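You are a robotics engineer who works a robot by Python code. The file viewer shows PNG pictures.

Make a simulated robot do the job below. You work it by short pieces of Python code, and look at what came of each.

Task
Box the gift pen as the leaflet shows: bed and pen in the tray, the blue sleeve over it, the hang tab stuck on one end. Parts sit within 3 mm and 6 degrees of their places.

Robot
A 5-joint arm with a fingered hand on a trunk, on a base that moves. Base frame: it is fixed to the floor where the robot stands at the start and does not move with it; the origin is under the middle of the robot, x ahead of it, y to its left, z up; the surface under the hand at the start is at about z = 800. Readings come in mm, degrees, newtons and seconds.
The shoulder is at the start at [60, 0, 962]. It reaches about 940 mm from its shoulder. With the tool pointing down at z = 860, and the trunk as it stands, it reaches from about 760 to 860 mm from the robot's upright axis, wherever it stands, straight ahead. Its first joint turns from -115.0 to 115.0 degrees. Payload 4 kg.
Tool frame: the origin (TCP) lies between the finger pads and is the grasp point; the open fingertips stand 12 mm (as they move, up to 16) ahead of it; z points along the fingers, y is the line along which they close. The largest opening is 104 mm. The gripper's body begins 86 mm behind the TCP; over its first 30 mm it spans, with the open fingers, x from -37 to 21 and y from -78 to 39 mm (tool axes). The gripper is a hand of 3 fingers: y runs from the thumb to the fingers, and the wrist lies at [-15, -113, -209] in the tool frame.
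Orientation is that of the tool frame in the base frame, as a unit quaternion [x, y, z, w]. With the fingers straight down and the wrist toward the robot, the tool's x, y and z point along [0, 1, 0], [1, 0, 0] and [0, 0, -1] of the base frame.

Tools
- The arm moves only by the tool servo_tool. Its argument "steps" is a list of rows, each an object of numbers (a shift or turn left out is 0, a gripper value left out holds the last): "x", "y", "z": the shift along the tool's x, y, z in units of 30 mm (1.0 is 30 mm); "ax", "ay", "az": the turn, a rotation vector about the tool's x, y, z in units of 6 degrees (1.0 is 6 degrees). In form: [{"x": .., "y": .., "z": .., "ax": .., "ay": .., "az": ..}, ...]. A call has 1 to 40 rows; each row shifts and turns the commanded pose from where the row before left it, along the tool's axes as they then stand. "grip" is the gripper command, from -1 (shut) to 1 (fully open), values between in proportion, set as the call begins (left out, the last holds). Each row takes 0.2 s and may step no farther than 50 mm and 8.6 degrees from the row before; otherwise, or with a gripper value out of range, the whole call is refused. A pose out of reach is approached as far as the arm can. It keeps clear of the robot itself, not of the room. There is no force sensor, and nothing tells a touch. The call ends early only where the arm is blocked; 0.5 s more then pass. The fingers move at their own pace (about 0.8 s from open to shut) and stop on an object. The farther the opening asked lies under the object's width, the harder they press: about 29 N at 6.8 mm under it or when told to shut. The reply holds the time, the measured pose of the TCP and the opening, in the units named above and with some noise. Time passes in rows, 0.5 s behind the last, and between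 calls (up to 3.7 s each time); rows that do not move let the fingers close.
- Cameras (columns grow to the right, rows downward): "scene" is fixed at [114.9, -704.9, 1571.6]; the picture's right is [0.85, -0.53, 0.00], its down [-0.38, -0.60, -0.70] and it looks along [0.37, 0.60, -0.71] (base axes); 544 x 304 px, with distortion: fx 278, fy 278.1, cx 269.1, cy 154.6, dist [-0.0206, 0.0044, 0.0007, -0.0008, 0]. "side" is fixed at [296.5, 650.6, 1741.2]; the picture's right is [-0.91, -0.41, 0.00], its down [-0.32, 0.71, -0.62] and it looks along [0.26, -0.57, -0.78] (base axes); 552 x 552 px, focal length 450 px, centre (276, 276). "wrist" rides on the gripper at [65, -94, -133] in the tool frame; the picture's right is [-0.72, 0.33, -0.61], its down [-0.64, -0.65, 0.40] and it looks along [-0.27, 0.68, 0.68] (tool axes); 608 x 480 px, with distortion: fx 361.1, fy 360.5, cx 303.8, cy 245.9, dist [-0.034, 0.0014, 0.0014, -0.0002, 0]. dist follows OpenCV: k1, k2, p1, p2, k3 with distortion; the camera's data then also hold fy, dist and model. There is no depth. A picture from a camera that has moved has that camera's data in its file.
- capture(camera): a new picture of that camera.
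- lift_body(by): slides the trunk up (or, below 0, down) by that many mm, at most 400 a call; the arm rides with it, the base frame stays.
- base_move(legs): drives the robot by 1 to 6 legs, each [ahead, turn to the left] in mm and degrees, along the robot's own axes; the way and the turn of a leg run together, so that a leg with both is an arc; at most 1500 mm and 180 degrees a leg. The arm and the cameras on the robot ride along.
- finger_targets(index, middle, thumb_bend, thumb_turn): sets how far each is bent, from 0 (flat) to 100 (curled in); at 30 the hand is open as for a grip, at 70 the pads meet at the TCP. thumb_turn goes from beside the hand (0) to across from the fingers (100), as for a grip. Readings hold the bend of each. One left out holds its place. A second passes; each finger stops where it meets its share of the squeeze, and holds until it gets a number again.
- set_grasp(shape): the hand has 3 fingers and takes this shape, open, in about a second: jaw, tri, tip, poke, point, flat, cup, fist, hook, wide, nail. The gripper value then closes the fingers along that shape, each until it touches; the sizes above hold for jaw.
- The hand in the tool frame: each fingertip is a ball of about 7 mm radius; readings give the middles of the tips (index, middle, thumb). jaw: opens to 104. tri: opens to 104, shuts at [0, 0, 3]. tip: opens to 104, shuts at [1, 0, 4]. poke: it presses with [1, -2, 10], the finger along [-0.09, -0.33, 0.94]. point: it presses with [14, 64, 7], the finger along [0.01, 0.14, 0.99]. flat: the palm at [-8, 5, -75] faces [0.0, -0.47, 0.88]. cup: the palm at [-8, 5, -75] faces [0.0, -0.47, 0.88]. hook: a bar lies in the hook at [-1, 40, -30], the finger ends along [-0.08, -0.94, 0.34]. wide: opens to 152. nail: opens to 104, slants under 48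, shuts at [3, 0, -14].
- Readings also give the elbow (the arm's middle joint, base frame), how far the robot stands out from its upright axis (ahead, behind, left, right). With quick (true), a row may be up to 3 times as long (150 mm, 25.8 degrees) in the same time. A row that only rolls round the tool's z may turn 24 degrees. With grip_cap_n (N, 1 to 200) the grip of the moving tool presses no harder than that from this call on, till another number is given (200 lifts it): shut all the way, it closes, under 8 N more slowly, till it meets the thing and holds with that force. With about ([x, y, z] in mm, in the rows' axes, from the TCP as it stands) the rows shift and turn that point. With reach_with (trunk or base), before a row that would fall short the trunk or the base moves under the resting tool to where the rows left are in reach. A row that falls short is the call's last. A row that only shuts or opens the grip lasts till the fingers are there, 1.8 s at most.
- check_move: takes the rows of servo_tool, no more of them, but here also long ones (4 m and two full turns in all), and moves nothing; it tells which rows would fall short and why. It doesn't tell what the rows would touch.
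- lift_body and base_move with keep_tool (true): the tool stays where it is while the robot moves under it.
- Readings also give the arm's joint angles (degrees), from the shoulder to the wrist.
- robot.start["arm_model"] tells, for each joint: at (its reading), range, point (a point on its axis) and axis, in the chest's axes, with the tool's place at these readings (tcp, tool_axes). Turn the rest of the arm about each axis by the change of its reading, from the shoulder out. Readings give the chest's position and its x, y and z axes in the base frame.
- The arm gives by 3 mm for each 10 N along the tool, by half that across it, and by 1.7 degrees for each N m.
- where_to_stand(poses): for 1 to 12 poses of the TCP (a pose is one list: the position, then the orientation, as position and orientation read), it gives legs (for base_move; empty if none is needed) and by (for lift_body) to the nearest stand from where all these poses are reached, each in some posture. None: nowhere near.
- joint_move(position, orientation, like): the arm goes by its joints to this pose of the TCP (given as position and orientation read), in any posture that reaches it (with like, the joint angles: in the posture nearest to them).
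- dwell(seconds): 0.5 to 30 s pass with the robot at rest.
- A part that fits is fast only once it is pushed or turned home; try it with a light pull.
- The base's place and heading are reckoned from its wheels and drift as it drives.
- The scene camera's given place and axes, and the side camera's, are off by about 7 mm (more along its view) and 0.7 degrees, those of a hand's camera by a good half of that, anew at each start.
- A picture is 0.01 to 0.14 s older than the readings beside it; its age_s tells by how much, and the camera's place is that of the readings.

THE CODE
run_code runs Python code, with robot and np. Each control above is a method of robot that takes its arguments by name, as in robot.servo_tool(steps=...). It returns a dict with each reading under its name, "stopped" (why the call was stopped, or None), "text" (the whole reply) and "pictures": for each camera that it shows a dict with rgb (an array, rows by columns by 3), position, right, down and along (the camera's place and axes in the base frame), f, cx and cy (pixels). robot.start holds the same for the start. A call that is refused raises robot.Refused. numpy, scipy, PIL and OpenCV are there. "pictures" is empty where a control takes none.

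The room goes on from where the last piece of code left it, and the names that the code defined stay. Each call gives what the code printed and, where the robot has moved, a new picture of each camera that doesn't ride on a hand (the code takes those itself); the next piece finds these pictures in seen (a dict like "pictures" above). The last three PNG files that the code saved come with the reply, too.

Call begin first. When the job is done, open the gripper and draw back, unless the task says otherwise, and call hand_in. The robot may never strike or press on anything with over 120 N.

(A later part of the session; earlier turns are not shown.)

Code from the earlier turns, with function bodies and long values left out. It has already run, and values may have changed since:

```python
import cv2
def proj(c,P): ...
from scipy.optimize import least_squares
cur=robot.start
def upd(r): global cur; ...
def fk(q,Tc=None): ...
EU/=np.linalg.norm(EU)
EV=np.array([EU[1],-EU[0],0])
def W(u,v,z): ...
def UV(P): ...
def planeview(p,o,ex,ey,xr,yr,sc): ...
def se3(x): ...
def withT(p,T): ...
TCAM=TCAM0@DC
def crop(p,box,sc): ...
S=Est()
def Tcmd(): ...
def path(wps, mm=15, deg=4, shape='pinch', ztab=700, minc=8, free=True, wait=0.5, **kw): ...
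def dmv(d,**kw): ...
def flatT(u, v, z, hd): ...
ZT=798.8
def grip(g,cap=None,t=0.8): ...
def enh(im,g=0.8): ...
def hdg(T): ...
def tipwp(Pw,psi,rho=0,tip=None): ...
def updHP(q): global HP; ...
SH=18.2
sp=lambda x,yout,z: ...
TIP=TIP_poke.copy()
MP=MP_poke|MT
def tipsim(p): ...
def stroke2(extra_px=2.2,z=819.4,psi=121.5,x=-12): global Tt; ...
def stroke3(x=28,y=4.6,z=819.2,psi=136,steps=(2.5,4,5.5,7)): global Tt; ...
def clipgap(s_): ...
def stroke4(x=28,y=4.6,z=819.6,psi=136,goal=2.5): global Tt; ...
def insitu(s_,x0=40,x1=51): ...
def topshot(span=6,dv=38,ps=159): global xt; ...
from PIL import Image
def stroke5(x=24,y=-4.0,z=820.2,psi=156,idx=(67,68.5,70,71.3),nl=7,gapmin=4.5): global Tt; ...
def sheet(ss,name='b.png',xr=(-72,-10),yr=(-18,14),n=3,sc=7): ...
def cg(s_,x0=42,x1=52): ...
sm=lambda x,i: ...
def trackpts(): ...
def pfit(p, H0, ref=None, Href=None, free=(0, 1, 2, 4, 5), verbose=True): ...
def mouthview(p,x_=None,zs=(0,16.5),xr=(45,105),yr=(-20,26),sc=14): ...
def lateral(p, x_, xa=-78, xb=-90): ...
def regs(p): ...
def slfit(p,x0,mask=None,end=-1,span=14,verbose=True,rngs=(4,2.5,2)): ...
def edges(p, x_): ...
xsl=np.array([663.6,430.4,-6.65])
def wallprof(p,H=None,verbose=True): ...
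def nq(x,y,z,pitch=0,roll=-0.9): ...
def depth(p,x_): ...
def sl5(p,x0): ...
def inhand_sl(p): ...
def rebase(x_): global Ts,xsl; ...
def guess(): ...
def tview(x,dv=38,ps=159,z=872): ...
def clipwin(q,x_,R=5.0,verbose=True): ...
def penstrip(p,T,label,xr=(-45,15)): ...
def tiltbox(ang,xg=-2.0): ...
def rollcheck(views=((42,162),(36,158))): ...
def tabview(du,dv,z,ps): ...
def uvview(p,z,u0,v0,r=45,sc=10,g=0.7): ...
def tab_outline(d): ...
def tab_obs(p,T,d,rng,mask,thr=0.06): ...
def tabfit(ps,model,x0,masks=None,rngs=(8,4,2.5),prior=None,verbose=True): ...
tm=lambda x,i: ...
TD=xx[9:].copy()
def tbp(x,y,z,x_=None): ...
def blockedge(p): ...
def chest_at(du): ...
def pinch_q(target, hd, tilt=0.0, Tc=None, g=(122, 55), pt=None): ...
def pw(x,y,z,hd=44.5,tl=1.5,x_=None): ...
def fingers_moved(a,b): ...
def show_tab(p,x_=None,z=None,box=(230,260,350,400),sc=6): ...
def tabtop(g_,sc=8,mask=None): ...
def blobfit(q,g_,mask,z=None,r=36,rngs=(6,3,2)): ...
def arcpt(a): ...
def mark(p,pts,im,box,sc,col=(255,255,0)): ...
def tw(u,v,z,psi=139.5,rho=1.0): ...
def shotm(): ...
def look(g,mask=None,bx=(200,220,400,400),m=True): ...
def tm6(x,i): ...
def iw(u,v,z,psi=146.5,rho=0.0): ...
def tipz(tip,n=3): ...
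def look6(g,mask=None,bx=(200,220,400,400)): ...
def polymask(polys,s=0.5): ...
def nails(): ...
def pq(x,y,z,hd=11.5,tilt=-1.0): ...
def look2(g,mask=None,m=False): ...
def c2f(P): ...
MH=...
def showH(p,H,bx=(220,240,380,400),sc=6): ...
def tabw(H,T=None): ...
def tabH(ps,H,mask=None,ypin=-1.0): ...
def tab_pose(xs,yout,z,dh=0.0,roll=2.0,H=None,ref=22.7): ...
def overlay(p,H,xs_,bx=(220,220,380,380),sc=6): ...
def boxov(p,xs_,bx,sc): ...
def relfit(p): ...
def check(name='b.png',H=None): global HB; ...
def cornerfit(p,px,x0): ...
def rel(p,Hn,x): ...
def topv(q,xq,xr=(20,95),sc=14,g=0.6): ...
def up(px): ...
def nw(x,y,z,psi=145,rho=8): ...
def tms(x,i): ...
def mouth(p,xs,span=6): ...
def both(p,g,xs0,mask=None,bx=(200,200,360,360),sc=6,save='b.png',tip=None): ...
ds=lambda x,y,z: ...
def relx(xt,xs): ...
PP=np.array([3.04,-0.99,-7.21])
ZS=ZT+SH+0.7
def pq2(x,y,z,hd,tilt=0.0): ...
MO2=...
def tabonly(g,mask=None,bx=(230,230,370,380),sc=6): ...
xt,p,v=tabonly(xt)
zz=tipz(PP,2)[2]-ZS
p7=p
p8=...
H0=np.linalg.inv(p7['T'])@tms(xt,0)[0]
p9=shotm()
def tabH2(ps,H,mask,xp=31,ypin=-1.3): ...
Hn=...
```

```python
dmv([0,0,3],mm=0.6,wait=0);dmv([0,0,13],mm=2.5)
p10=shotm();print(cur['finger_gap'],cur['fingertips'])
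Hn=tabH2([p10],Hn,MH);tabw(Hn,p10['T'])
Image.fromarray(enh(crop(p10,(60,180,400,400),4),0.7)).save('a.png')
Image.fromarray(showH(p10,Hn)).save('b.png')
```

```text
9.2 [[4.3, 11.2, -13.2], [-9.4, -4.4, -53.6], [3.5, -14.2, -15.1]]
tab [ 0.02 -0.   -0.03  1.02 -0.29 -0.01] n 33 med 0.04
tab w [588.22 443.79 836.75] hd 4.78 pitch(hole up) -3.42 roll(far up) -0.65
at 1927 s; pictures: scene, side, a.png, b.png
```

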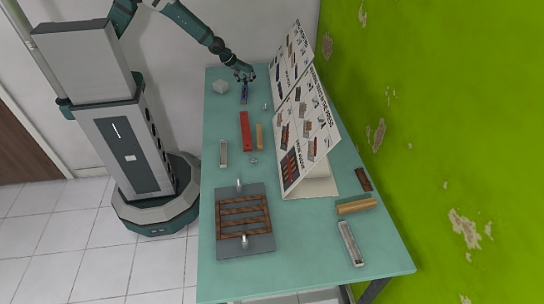

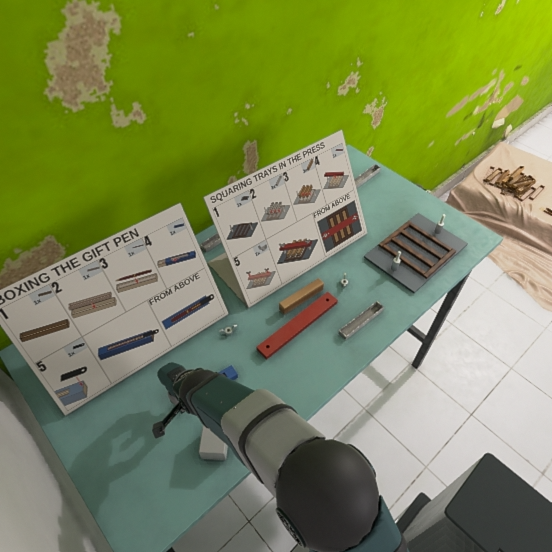

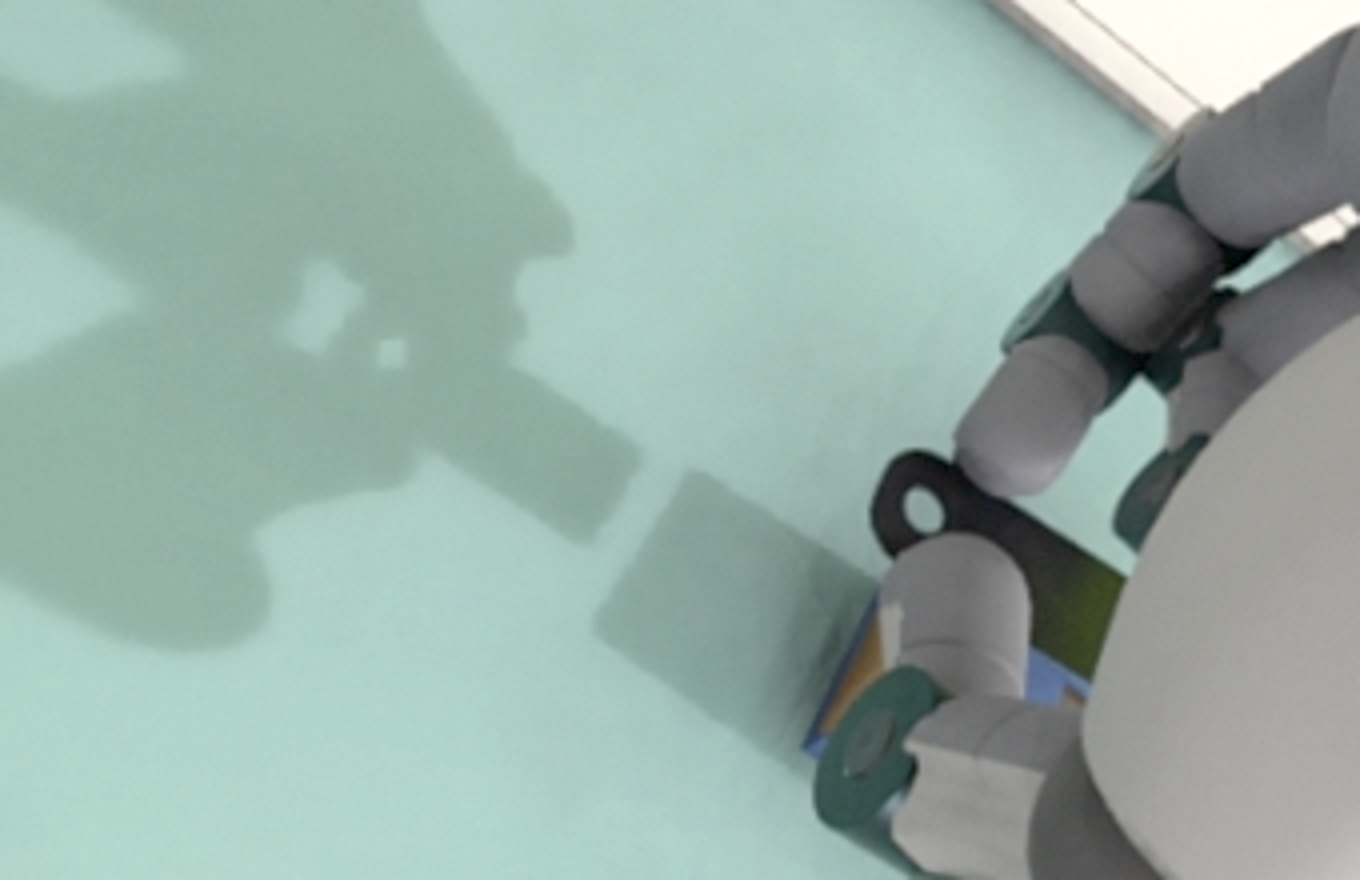

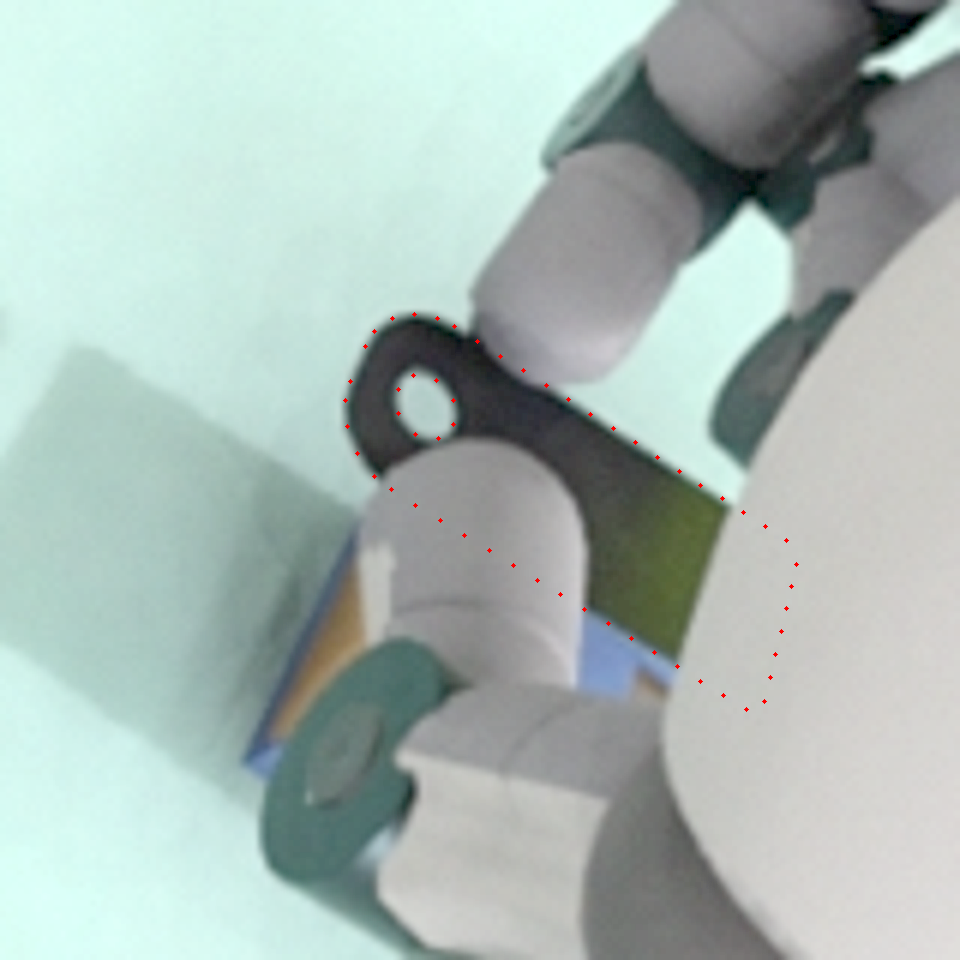

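```python
def onplane(p,px,z):
    o=least_squares(lambda x:proj(p,W(x[0],x[1],z)[None])[0]-px,[650,440]);return o.x
c4=lambda a:np.array(a)/4+[60,180]-0.5
im=enh(planeview(p10,W(655,445,ZT),EU,-EV,(-55,65),(-35,35),10),0.7)
imf=im.astype(float).mean(2);lo,hi=np.percentile(imf[:,300:],[5,95]);Image.fromarray((np.clip((imf-lo)/(hi-lo),0,1)*255).astype(np.uint8)).save('a.png')
sh={k:onplane(p10,c4(v),ZT) for k,v in dict(tf=(642,456),tn=(589,547),hole=(391,352),sf=(692,467),sn=(591,628),corner=(803,749)).items()};print(sh)
h=np.radians(8.9);ey=np.array([-np.sin(h),np.cos(h)]);cn=sh['corner'];cf=cn+26.6*ey
Ld=((sh['sf']-cf)+(sh['sn']-cn))/2/SH;print('light per mm height',Ld,(sh['sf']-cf)/SH,(sh['sn']-cn)/SH,np.linalg.norm(sh['sf']-sh['sn']),np.degrees(np.arctan2(*(sh['sf']-sh['sn'])[::-1]))-90)
T=p10['T']@Hn
for k,pl in dict(tf=(0,-7.95),tn=(0,7.95),hole=(35.39,0)).items():
    P=UV((T@[pl[0],pl[1],0,1])[:3]);print(k,(P[:2]+Ld*(P[2]-ZT)).round(2),sh[k].round(2))
d=sh['hole']-(sh['tf']+sh['tn'])/2;print('shadow len',np.linalg.norm(d),'az',np.degrees(np.arctan2(d[1],d[0])))
v=least_squares(lambda a:35.39*(np.cos(a[1])*np.array([np.cos(a[0]),np.sin(a[0])])+Ld*np.sin(a[1]))-d,[0.1,0]).x;print('heading,pitch',np.degrees(v))
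```

```text
{'tf': array([648.34, 455.3 ]), 'tn': array([649.66, 440.52]), 'hole': array([682.28, 451.02]), 'sf': array([641.52, 457.49]), 'sn': array([645.23, 431.3 ]), 'corner': array([613.49, 429.61])}
light per mm height [1.76 0.09] [1.77 0.09] [1.74 0.09] 26.45541006333272 8.076763739507783
tf [654.   455.14] [648.34 455.3 ]
tn [655.65 439.32] [649.66 440.52]
hole [686.33 449.98] [682.28 451.02]
shadow len 33.43225425395437 az 5.340932342829821
heading,pitch [ 5.21 -1.79]
at 1927 s; pictures: a.png
```

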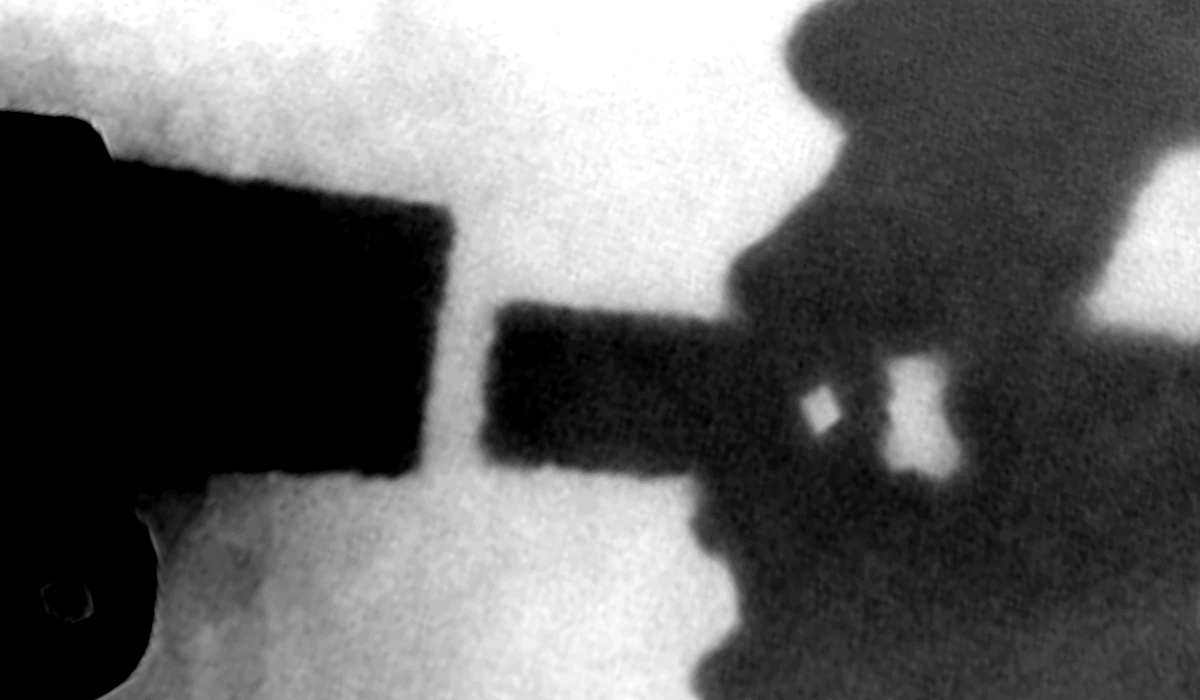

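```python
def fitH3(p,H,mask,zc=None,pitch=None,Hprior=None):
    md=lambda x,i:(p['T']@H@se3(np.r_[24,0,0,0,0,0])@se3(x)@se3(np.r_[-24,0,0,0,0,0]),TD)
    def pr(x):
        T=md(x,0)[0];o=[0.01*x]
        if zc is not None: o.append([5*((T@[24,0,0,1])[2]-zc)])
        else: o.append([5*x[2]])
        if pitch is not None: o.append([1.0*(np.degrees(np.arcsin(T[2,0]))-pitch)])
        else: o.append([0.5*x[5]])
        return np.concatenate(o)
    x=tabfit([p],md,np.zeros(6),masks=[mask],rngs=(5,2.5,2),prior=pr);return np.linalg.inv(p['T'])@md(x,0)[0]
Tp=p9['T'].copy();Tp[2,3]+=(ZS+0.36)-(Tp@np.r_[PP,1])[2];p9b=withT(dict(p9,T=Tp),Tp@TCAM)
HB=fitH3(p9b,Hn,MH,zc=ZS+0.15,pitch=-2.8);T=tabw(HB,Tp);print((HB@[31,0,0,1])[:3])
# sleeve in the frame of the measured hand pose, from the tab's known place on it before the pinch
Tt=tms(xt,0)[0];hs=xt[2]+0.9;Tsl=flatT(xt[0],xt[1],0,hs);c=UV((Tsl@[-43.68,2.42,0,1])[:3]);xsm=np.r_[c[:2],hs];print(xsm)
off=np.mean([UV(q['T'][:3,3])-q['raw'][:3]*0-UV(fk(q['q'],S.Tc)[:3,3]) for q in (p7,p8,p9,p10)],0);print('meas-cmd',off)
rebase(xsm-np.r_[off[:2],0])
w,pi_=tab_pose(44.9,0,ZS-off[2]+2.5,dh=0,roll=1.5,ref=23);print(w,pi_)
path([tab_pose(44.9,0,ZS+8,roll=1.5,ref=23)[0],w],mm=1.5,deg=1.0)
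p11=shotm();H11=fitH3(p11,HB,MH);tabw(H11,p11['T'])
Image.fromarray(overlay(p11,H11,xsm,bx=(250,250,370,370),sc=8)).save('b.png')
```

```text
tab [-0.39 -0.91 -1.34 -1.95 -0.59  0.47] n 35 med 0.1
tab w [587.89 443.48 819.04] hd 4.31 pitch(hole up) -2.84 roll(far up) 1.25
[ 3.51 -0.43 -6.62]
[544.51 432.82   8.61]
meas-cmd [2.44 0.78 0.93]
(array([652.8 , 384.5 , 812.32]), np.float64(142.3656123620699), np.float64(11.773101018952909)) 0.33725931145436383
tab [-0.34  0.23 -0.   -1.87 -0.53 -0.36] n 33 med 0.07
tab w [588.35 438.99 817.98] hd 8.94 pitch(hole up) 0.88 roll(far up) 3.36
at 1930 s; pictures: scene, side, b.png
```

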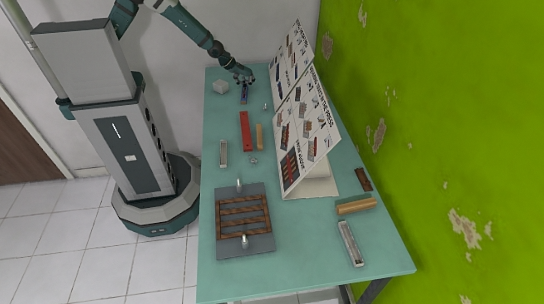

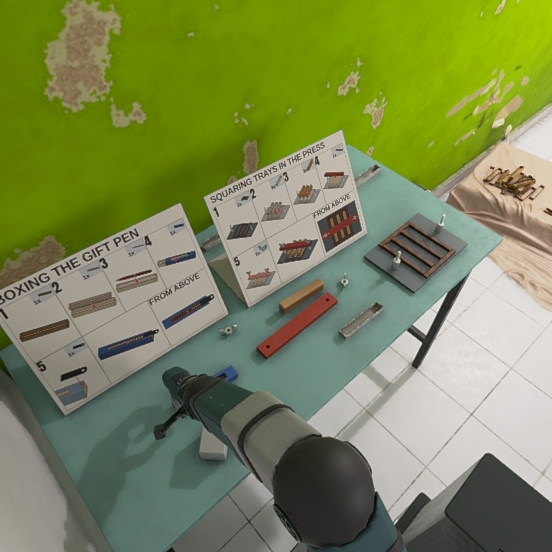

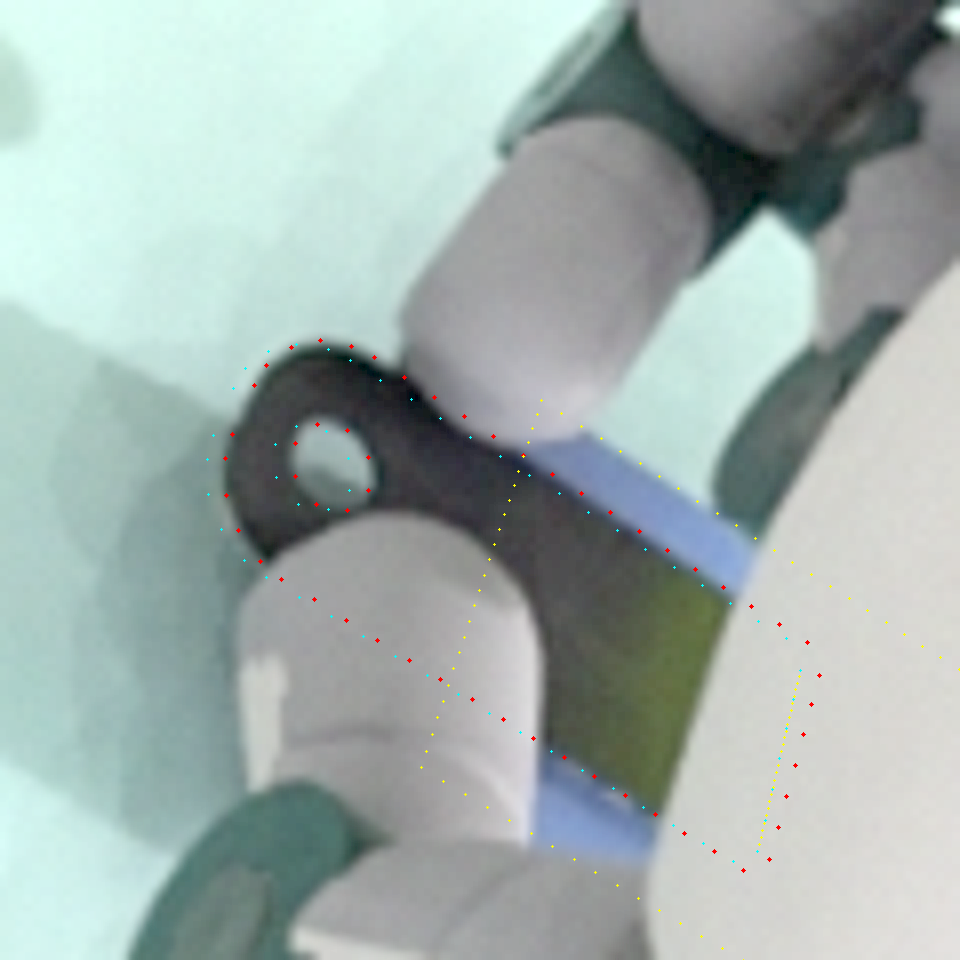

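```python
Image.fromarray(np.hstack([cv2.resize(enh(q['rgb'],0.7),None,fx=1.25,fy=1.25,interpolation=cv2.INTER_CUBIC) for q in (p7,p11)])).save('a.png')
print(tipz(PP,3),UV((Tcmd()@np.r_[PP,1])[:3]))
Image.fromarray(np.vstack([enh(planeview(q,W(640,420,ZT),EU,-EV,(-50,80),(-40,40),6),0.6) for q in (p7,p11)])).save('b.png')
```

```text
[618.88 443.37 818.92] [616.88 442.79 819.77]
at 1932 s; pictures: scene, side, a.png, b.png
```

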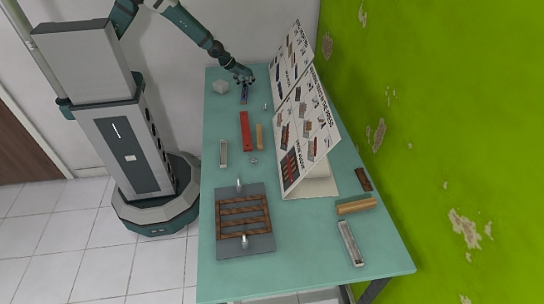

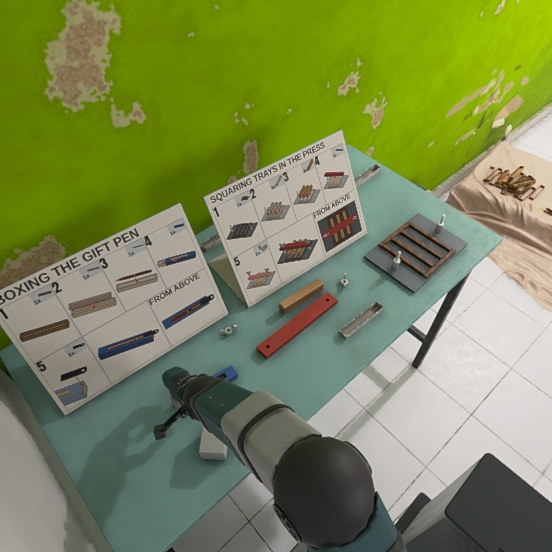

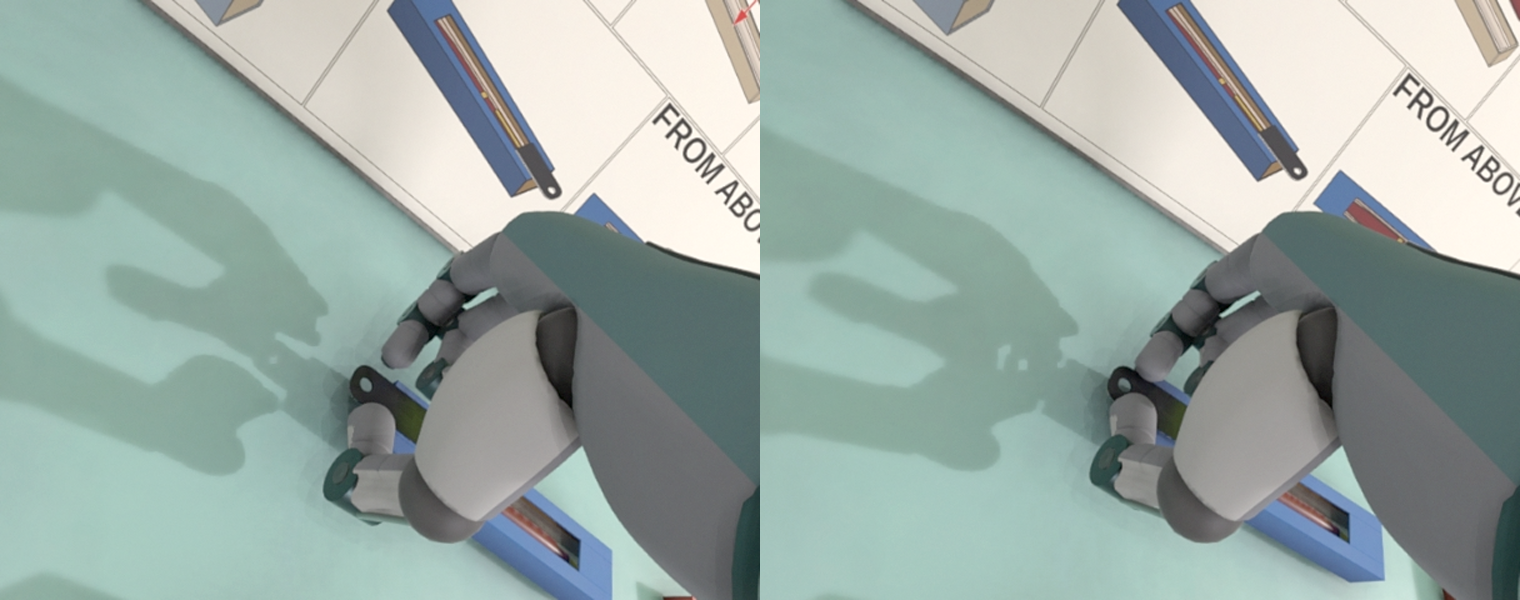

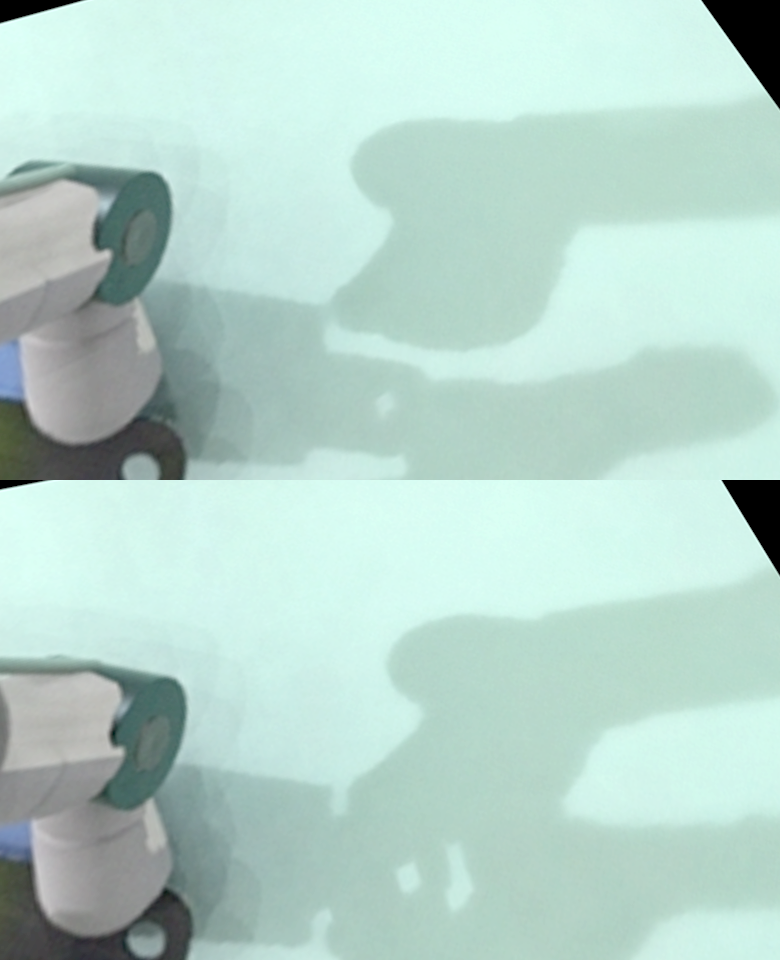

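```python
MHT2=MH|MO2|polymask([c2f([(330,400),(360,300),(430,290),(760,500),(690,700),(360,490)])],1)
def nibrel(p,T,tag=''):
    x=slfit(p,xsm,mask=MHT2,end=-1,span=5,verbose=False);R=np.linalg.inv(flatT(x[0],x[1],ZS,x[2]))@T
    print(tag,'sleeve',x.round(2),'x %.2f yout(0) %.2f yout(20) %.2f dh %.2f z0 %.2f z23 %.2f pitch %.2f'%(R[0,3],-R[1,3],-(R@[20,0,0,1])[1],hdg(T)-x[2],R[2,3],(R@[23,0,0,1])[2],np.degrees(np.arcsin(T[2,0]))));return x
nibrel(p7,tms(xt,0)[0],'p7');nibrel(p9b,p9b['T']@HB,'p9');nibrel(p11,p11['T']@H11,'p11')
p12=shotm();H12=fitH3(p12,HB,MH);_=nibrel(p12,p12['T']@H12,'p12')
```

```text
p7 sleeve [543.39 432.65   8.61] x 44.81 yout(0) 2.42 yout(20) 2.11 dh -0.90 z0 0.00 z23 0.00 pitch 0.00
p9 sleeve [543.82 432.71   8.61] x 45.19 yout(0) 4.04 yout(20) 2.54 dh -4.30 z0 1.34 z23 0.20 pitch -2.84
p11 sleeve [544.6  435.39   6.03] x 43.88 yout(0) -1.01 yout(20) 0.00 dh 2.91 z0 0.28 z23 0.64 pitch 0.88
tab [-0.35  0.23 -0.   -2.03 -0.5  -0.41] n 33 med 0.08
p12 sleeve [544.65 434.87   6.6 ] x 43.88 yout(0) -0.96 yout(20) -0.13 dh 2.39 z0 0.30 z23 0.64 pitch 0.85
at 1932 s; pictures: none, as the robot has not moved
```

```python
def fullv(q,x,xr=(-75,92),sc=9):
    T=flatT(x[0],x[1],ZT+SH,x[2]);im=enh(planeview(q,T[:3,3],T[:3,0],T[:3,1],xr,(-20,20),sc),0.6).copy()
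    for xx in (-67.6,-44.85,44.85,67.6,80.7): X=int((xx-xr[0])*sc);im[::4,X]=(255,0,0)
    for y in (-13.3,0,13.3): Y=int((20-y)*sc);im[Y,::6]=(255,0,0)
    return im
Image.fromarray(np.vstack([fullv(q,xsm) for q in (p7,p12)])).save('a.png')
```

```text
at 1932 s; pictures: a.png
```

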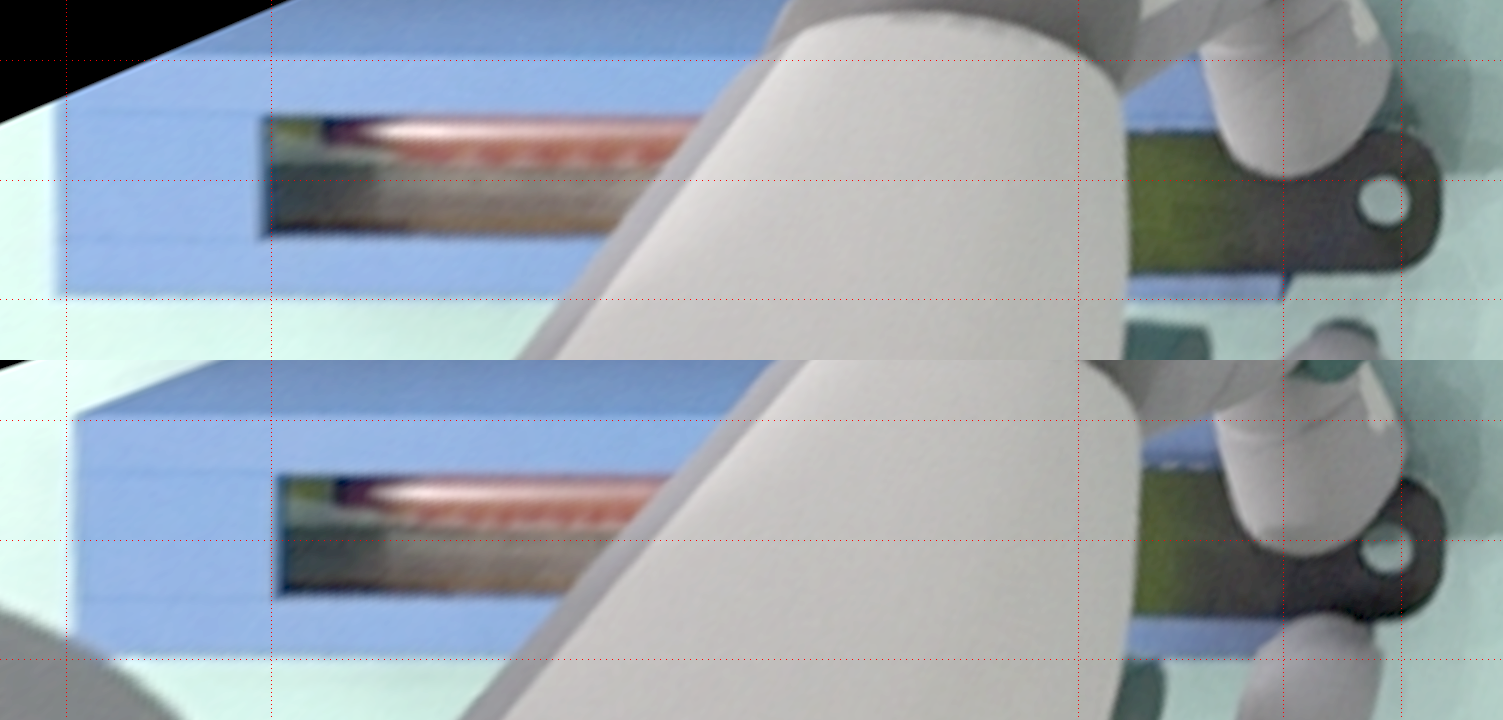

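```python
dmv(ds(0.5,0,-0.7),mm=0.3,free=False)
p13=shotm();H13=fitH3(p13,HB,MH);tabw(H13,p13['T']);print(cur['finger_gap'],cur['fingertips'],tipz(PP,2))
def shv(q):
    im=planeview(q,W(640,442,ZT),EU,-EV,(-42,38),(-20,20),12).astype(float).mean(2);lo,hi=np.percentile(im[:,450:],[3,97]);lo-=0.8*(hi-lo);o=(np.clip((im-lo)/(hi-lo),0,1)*255).astype(np.uint8);o[::8,::120]=0;return o
Image.fromarray(np.vstack([shv(q) for q in (p7,p13)])).save('b.png')
Image.fromarray(np.vstack([fullv(q,xsm,xr=(30,92),sc=12) for q in (p7,p13)])).save('a.png')
```

```text
tab [-0.19  0.09 -0.   -0.81  0.5   0.05] n 33 med 0.06
tab w [587.93 438.37 819.11] hd 8.51 pitch(hole up) -0.17 roll(far up) 2.31
9.6 [[3.9, 10.9, -13.4], [-9.1, -4.3, -54.9], [3.5, -14.2, -15.1]] [618.37 442.43 819.56]
Traceback (most recent call last):
  File "code309", line 6, in <module>
    Image.fromarray(np.vstack([fullv(q,xsm,xr=(30,92),sc=12) for q in (p7,p13)])).save('a.png')
                               ~~~~~^^^^^^^^^^^^^^^^^^^^^^^^
  File "code308", line 3, in fullv
    for xx in (-67.6,-44.85,44.85,67.6,80.7): X=int((xx-xr[0])*sc);im[::4,X]=(255,0,0)
                                                                   ~~^^^^^^^
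IndexError: index -1171 is out of bounds for axis 1 with size 744
at 1934 s; pictures: scene, side, b.png
```

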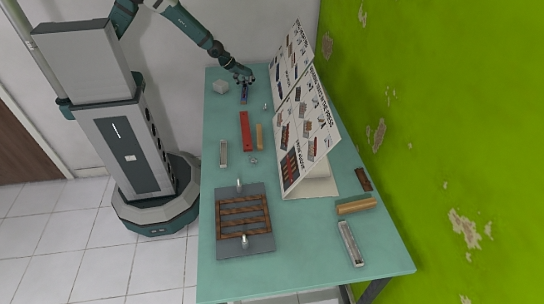

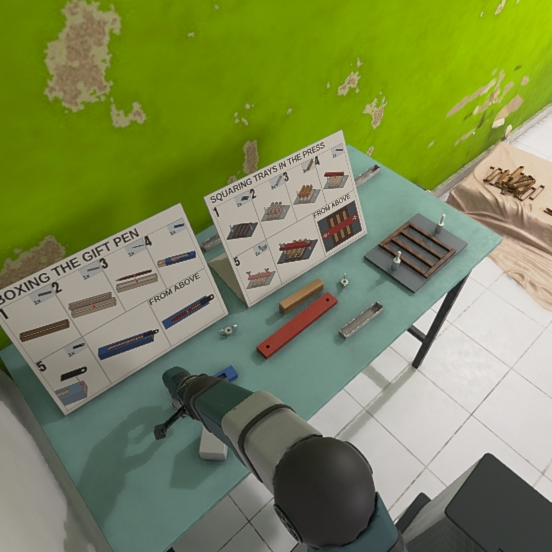

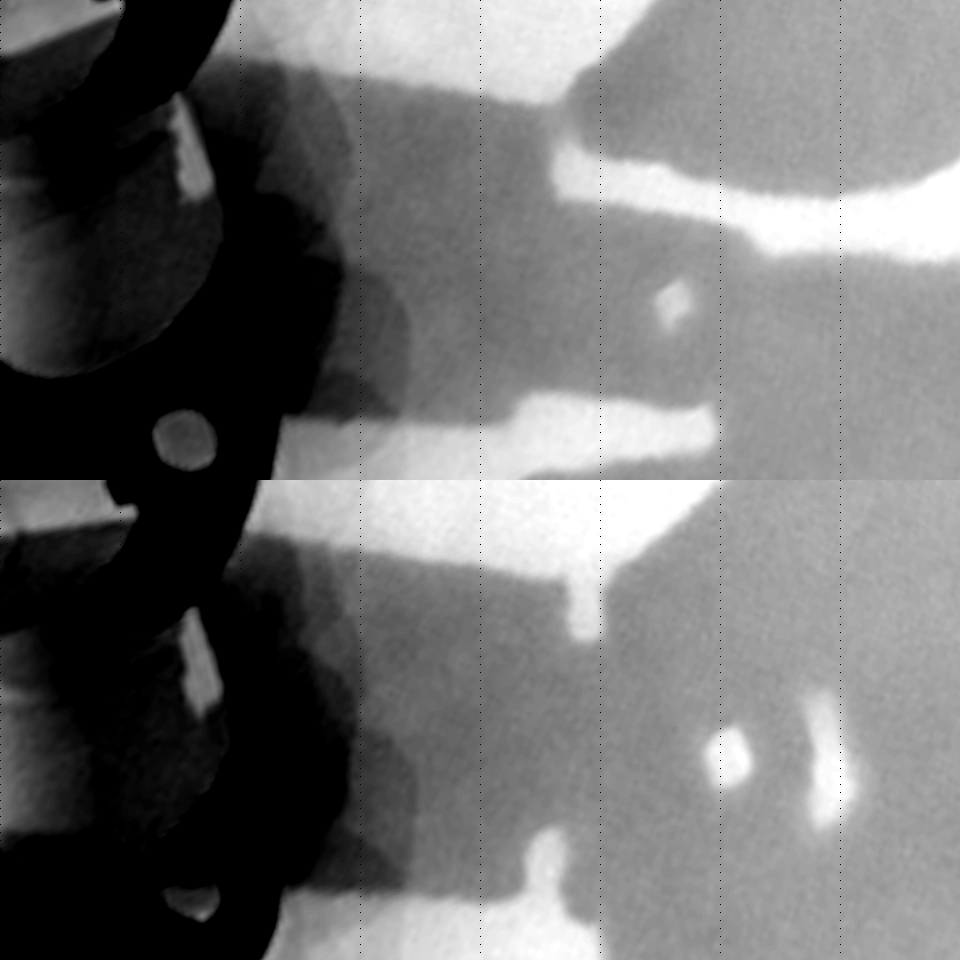

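```python
def tri(q,Tt,shpx,endpx):
    s=np.array([598+shpx[0]/12,422+shpx[1]/12]);e=np.array([598+endpx[0]/12,422+endpx[1]/12])
    hp=(Tt@[35.39,0,0,1])[:3];cam=np.array(q['position']);d=hp-cam;d/=np.linalg.norm(d)
    f=lambda t:(lambda P:P[:2]+Ld*(P[2]-ZT)-s)(UV(hp+t[0]*d));o=least_squares(f,[0]);P=UV(hp+o.x[0]*d)
    r=P[:2]-e;h=np.radians(8.6);print('hole',P.round(2),'res',o.fun.round(2),'rel',np.round([r@[np.cos(h),np.sin(h)],r@[-np.sin(h),np.cos(h)]],2))
tri(p7,tms(xt,0)[0],(674,304),(563,105));tri(p13,p13['T']@H13,(728,278),(571,100))
```

```text
hole [622.17 446.83 817.2 ] res [0.29 1.16] rel [-20.09  19.3 ]
hole [623.   443.52 819.15] res [0.05 0.2 ] rel [-20.36  16.42]
at 1934 s; pictures: none, as the robot has not moved
```

```python
def fullv(q,x,xr=(-75,92),sc=9):
    T=flatT(x[0],x[1],ZT+SH,x[2]);im=enh(planeview(q,T[:3,3],T[:3,0],T[:3,1],xr,(-20,20),sc),0.6).copy()
    for xx in (-67.6,-44.85,44.85,67.6,80.7):
        if xr[0]<xx<xr[1]: X=int((xx-xr[0])*sc);im[::4,X]=(255,0,0)
    for y in (-13.3,0,13.3): Y=int((20-y)*sc);im[Y,::6]=(255,0,0)
    return im
def relm(p,H):
    T=p['T']@H;R=np.linalg.inv(flatT(xsm[0],xsm[1],ZS,xsm[2]))@T
    print('x %.2f yout(0) %.2f yout(20) %.2f dh %.2f z0 %.2f z23 %.2f pitch %.2f'%(R[0,3],-R[1,3],-(R@[20,0,0,1])[1],hdg(T)-xsm[2],R[2,3],(R@[23,0,0,1])[2],np.degrees(np.arcsin(T[2,0]))))
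relm(p13,H13)
dmv(ds(1.1,0.6,-1.3),mm=0.5,free=False)
p14=shotm();H14=fitH3(p14,HB,MH);relm(p14,H14);print(cur['finger_gap'],cur['fingertips'],tipz(PP,2))
Image.fromarray(np.vstack([shv(q) for q in (p7,p14)])).save('b.png')
Image.fromarray(np.vstack([fullv(q,xsm,xr=(30,92),sc=12) for q in (p7,p14)])).save('a.png')
```

```text
x 43.76 yout(0) -1.01 yout(20) -1.05 dh -0.10 z0 1.41 z23 1.35 pitch -0.17
tab [-0.25 -0.02  0.   -0.4   0.63  0.11] n 33 med 0.06
x 44.76 yout(0) 1.64 yout(20) 1.55 dh -0.26 z0 0.04 z23 -0.08 pitch -0.30
9.6 [[3.9, 10.9, -13.4], [-9.1, -4.3, -54.9], [3.5, -14.2, -15.1]] [619.05 445.02 818.18]
at 1936 s; pictures: scene, side, b.png, a.png
```

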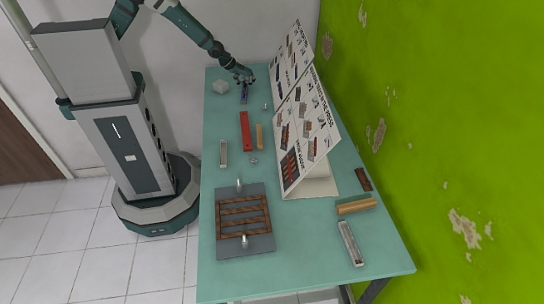

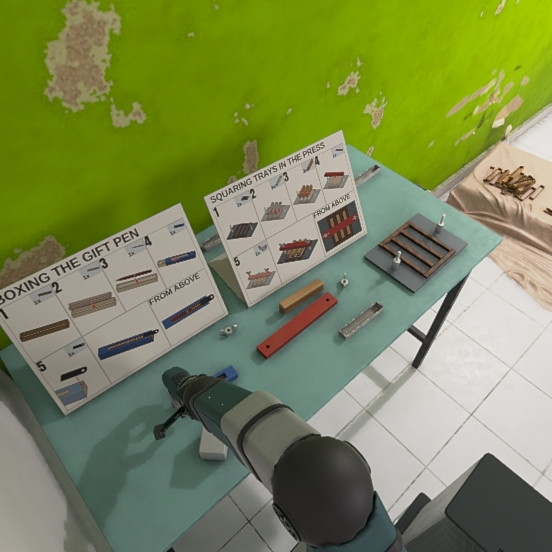

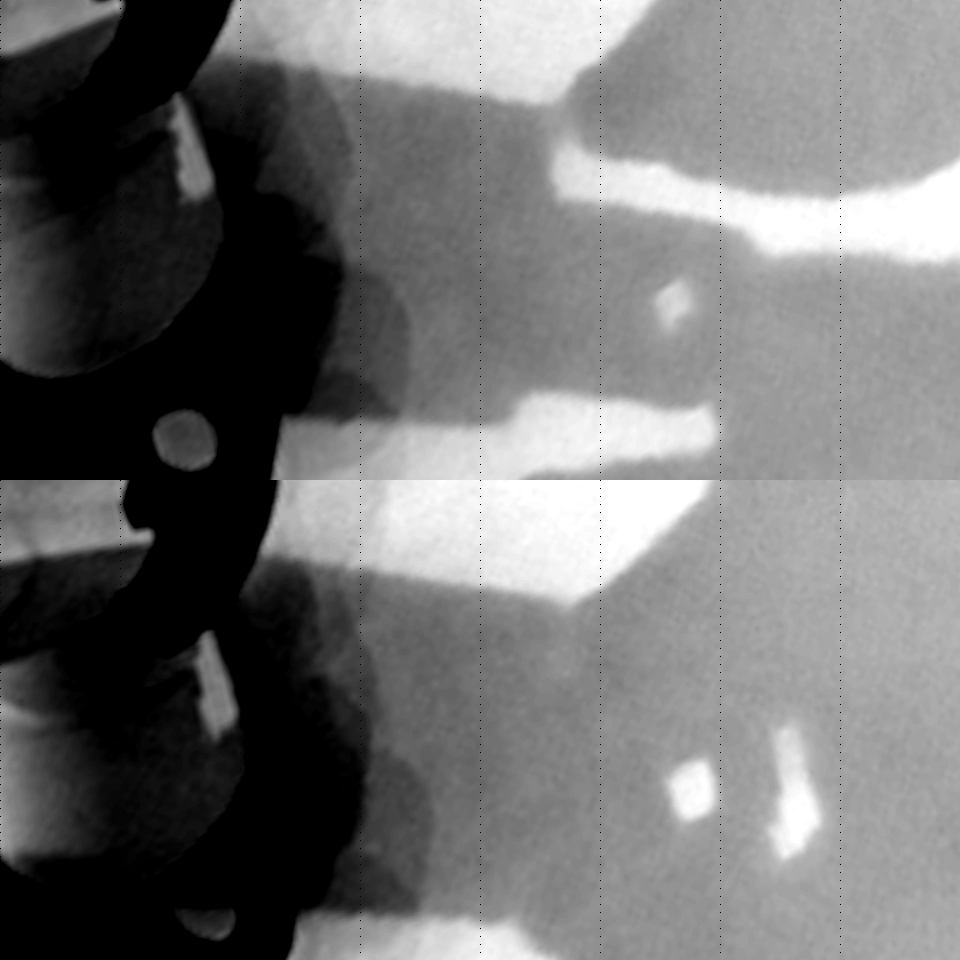

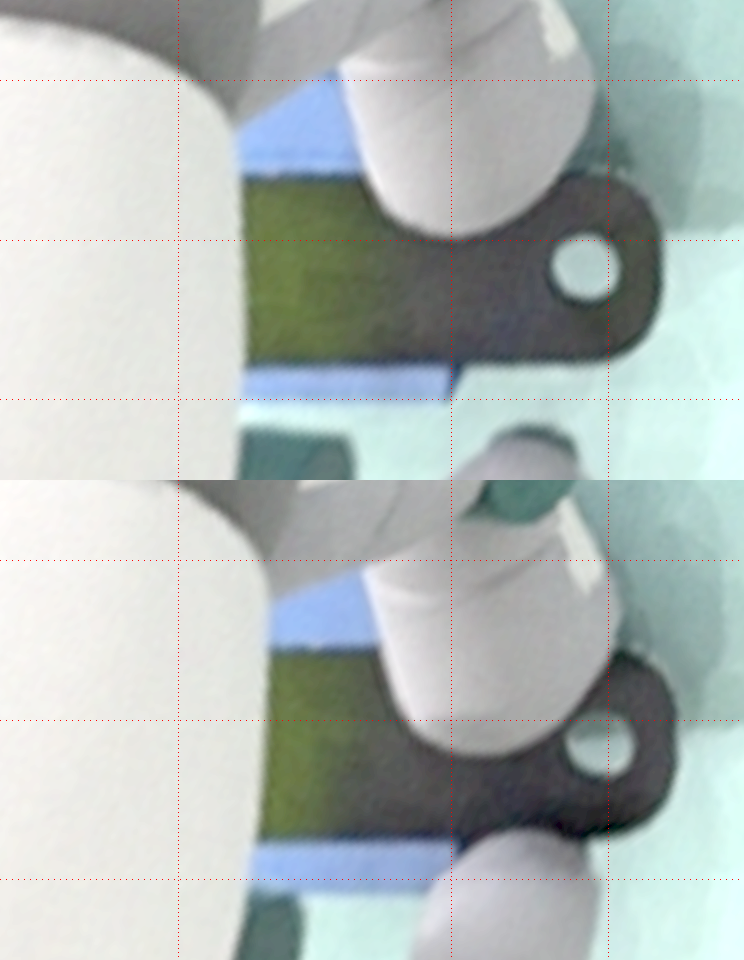

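```python
grip(-0.6,4,1.5)
p15=shotm()
Image.fromarray(np.vstack([fullv(q,xsm,xr=(30,92),sc=12) for q in (p14,p15)])).save('a.png')
```

```text
grip -0.6 gap 20.8 [[3.9, 16.7, -14.4], [-8.7, -4.0, -46.9], [2.5, -20.0, -14.6]] [72.0, 93.0, 50.0, 100.0]
at 1939 s; pictures: scene, side, a.png
```

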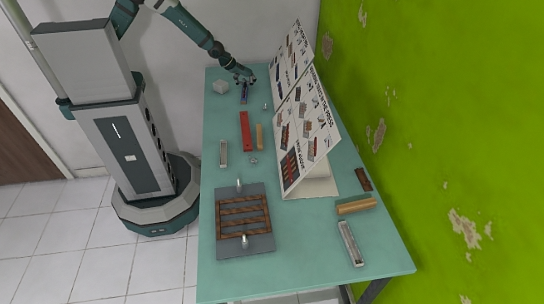

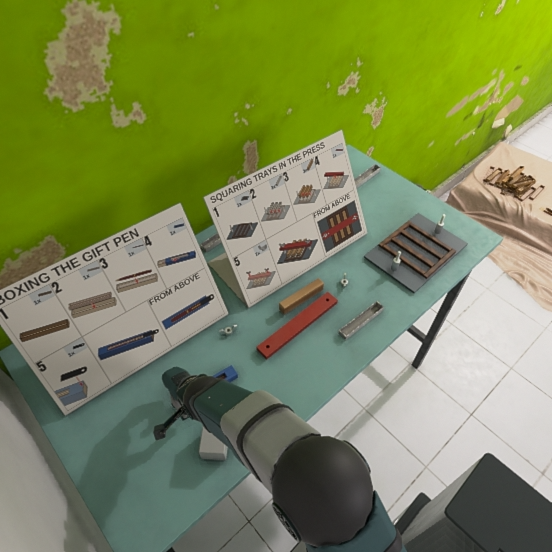

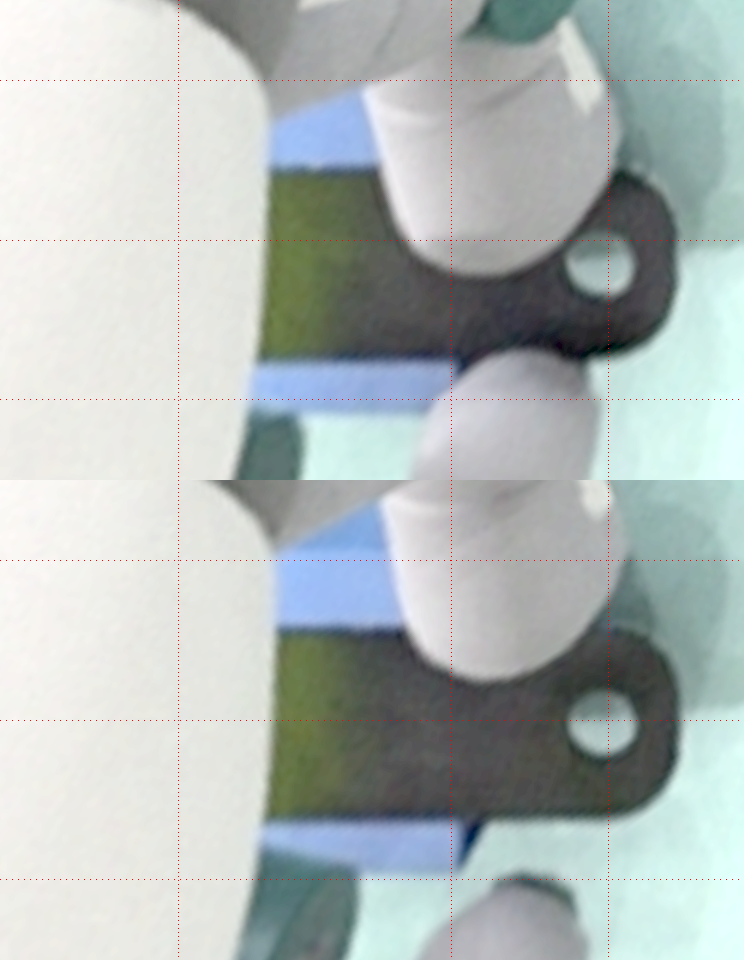

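```python
dmv([0,0,6],mm=1.5,wait=0);dmv([0,0,50],mm=8)
upd(robot.set_grasp(shape='flat'));upd(robot.set_grasp(shape='poke'));grip(1,200,0.5) if False else None
upd(robot.dwell(seconds=0.6));print(cur['shape'],cur['fingertips'],cur['bend'])
q=tview(25);xt,xs=both(q,np.r_[UV(sp(44.5,0.5,0))[:2],8.3],xsl,mask=MP,bx=(100,270,260,430),tip=TIP,save=None)
Image.fromarray(topv(q,xs)).save('b.png')
```

```text
poke [[2.0, -0.1, 3.3], [-8.8, -4.4, -46.9], [6.6, -3.2, -41.6]] [71.0, 93.0, 100.0, 100.0]
sleeve [544.24 431.67   8.57] tab [587.78 438.96   8.47] mouth far-near -0.05
tab sq x 44.15 yout(0) 0.72 yout(20) 0.69 dh -0.10 | tip x 25.3 yout 37.9 z 52.35
at 1947 s; pictures: scene, side, b.png
```

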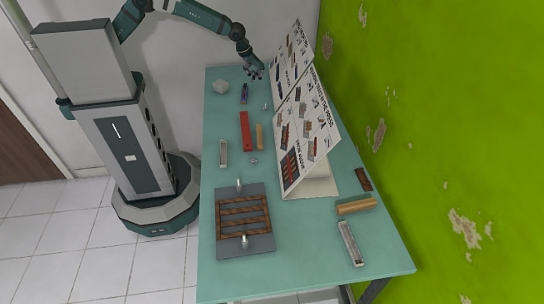

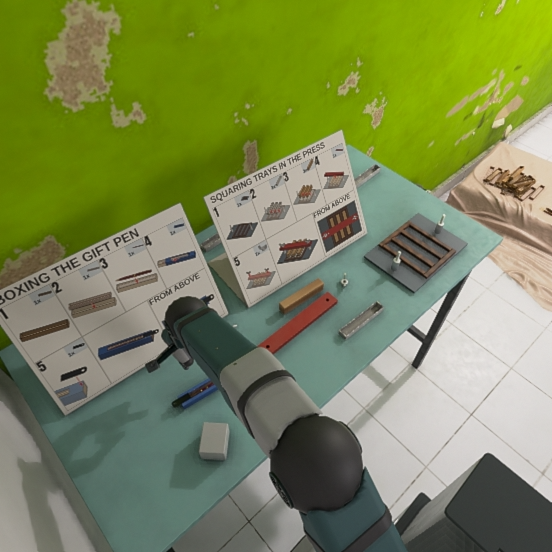

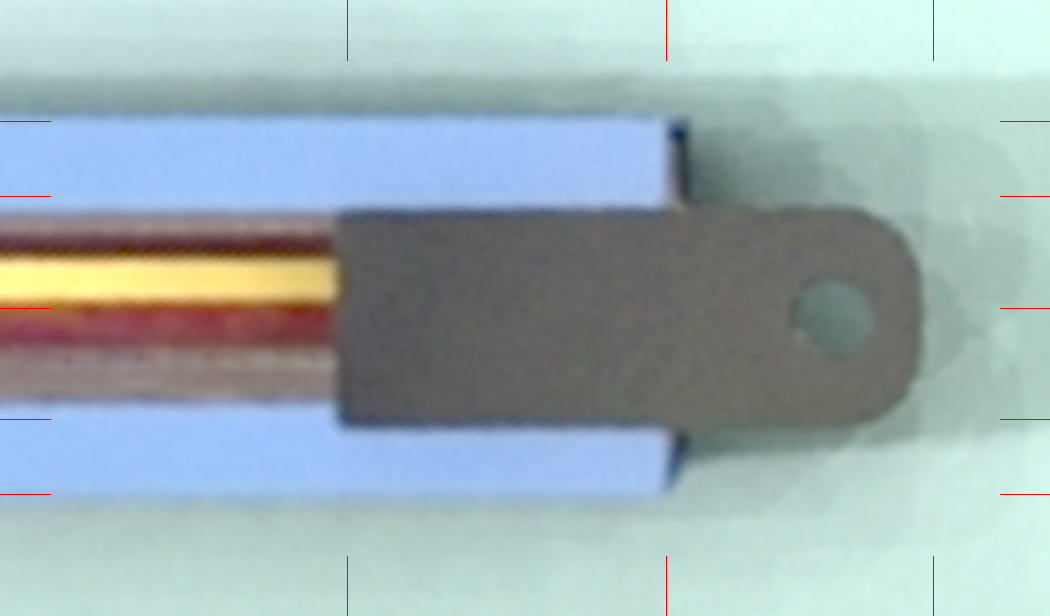

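```python
upd(robot.servo_tool(steps=[{}],grip_cap_n=200));rebase(xs)
def pw(x,y,z,psi=129): return tipwp(sp(x,y,ZS+7+z),psi,0,TIP)
path([pw(55,0.5,30),pw(55,0.5,5)],mm=8,shape='poke')
p=shotm();xt,xs=both(p,xt,xs,mask=MP,bx=(190,190,350,350),tip=TIP);print(cur['fingertips'][0])
```

```text
Traceback (most recent call last):
  File "code314", line 4, in <module>
    p=shotm();xt,xs=both(p,xt,xs,mask=MP,bx=(190,190,350,350),tip=TIP);print(cur['fingertips'][0])
                    ~~~~^^^^^^^^^^^^^^^^^^^^^^^^^^^^^^^^^^^^^^^^^^^^^^
  File "code295", line 9, in both
    xt=tabfit([p],tms,g,masks=[mask],rngs=(5,3,2),verbose=False)
  File "code237", line 31, in tabfit
    o=least_squares(res,x,loss='cauchy',f_scale=0.5);x=o.x
  File "code237", line 29, in res
    T,d=model(x,i);P=tab_outline(d)[0][o[0]];r.append(((proj(p,P@T[:3,:3].T+T[:3,3])-o[1])*o[2]).sum(1))
                                       ~^^^
IndexError: list index out of range
at 1951 s; pictures: scene, side
```

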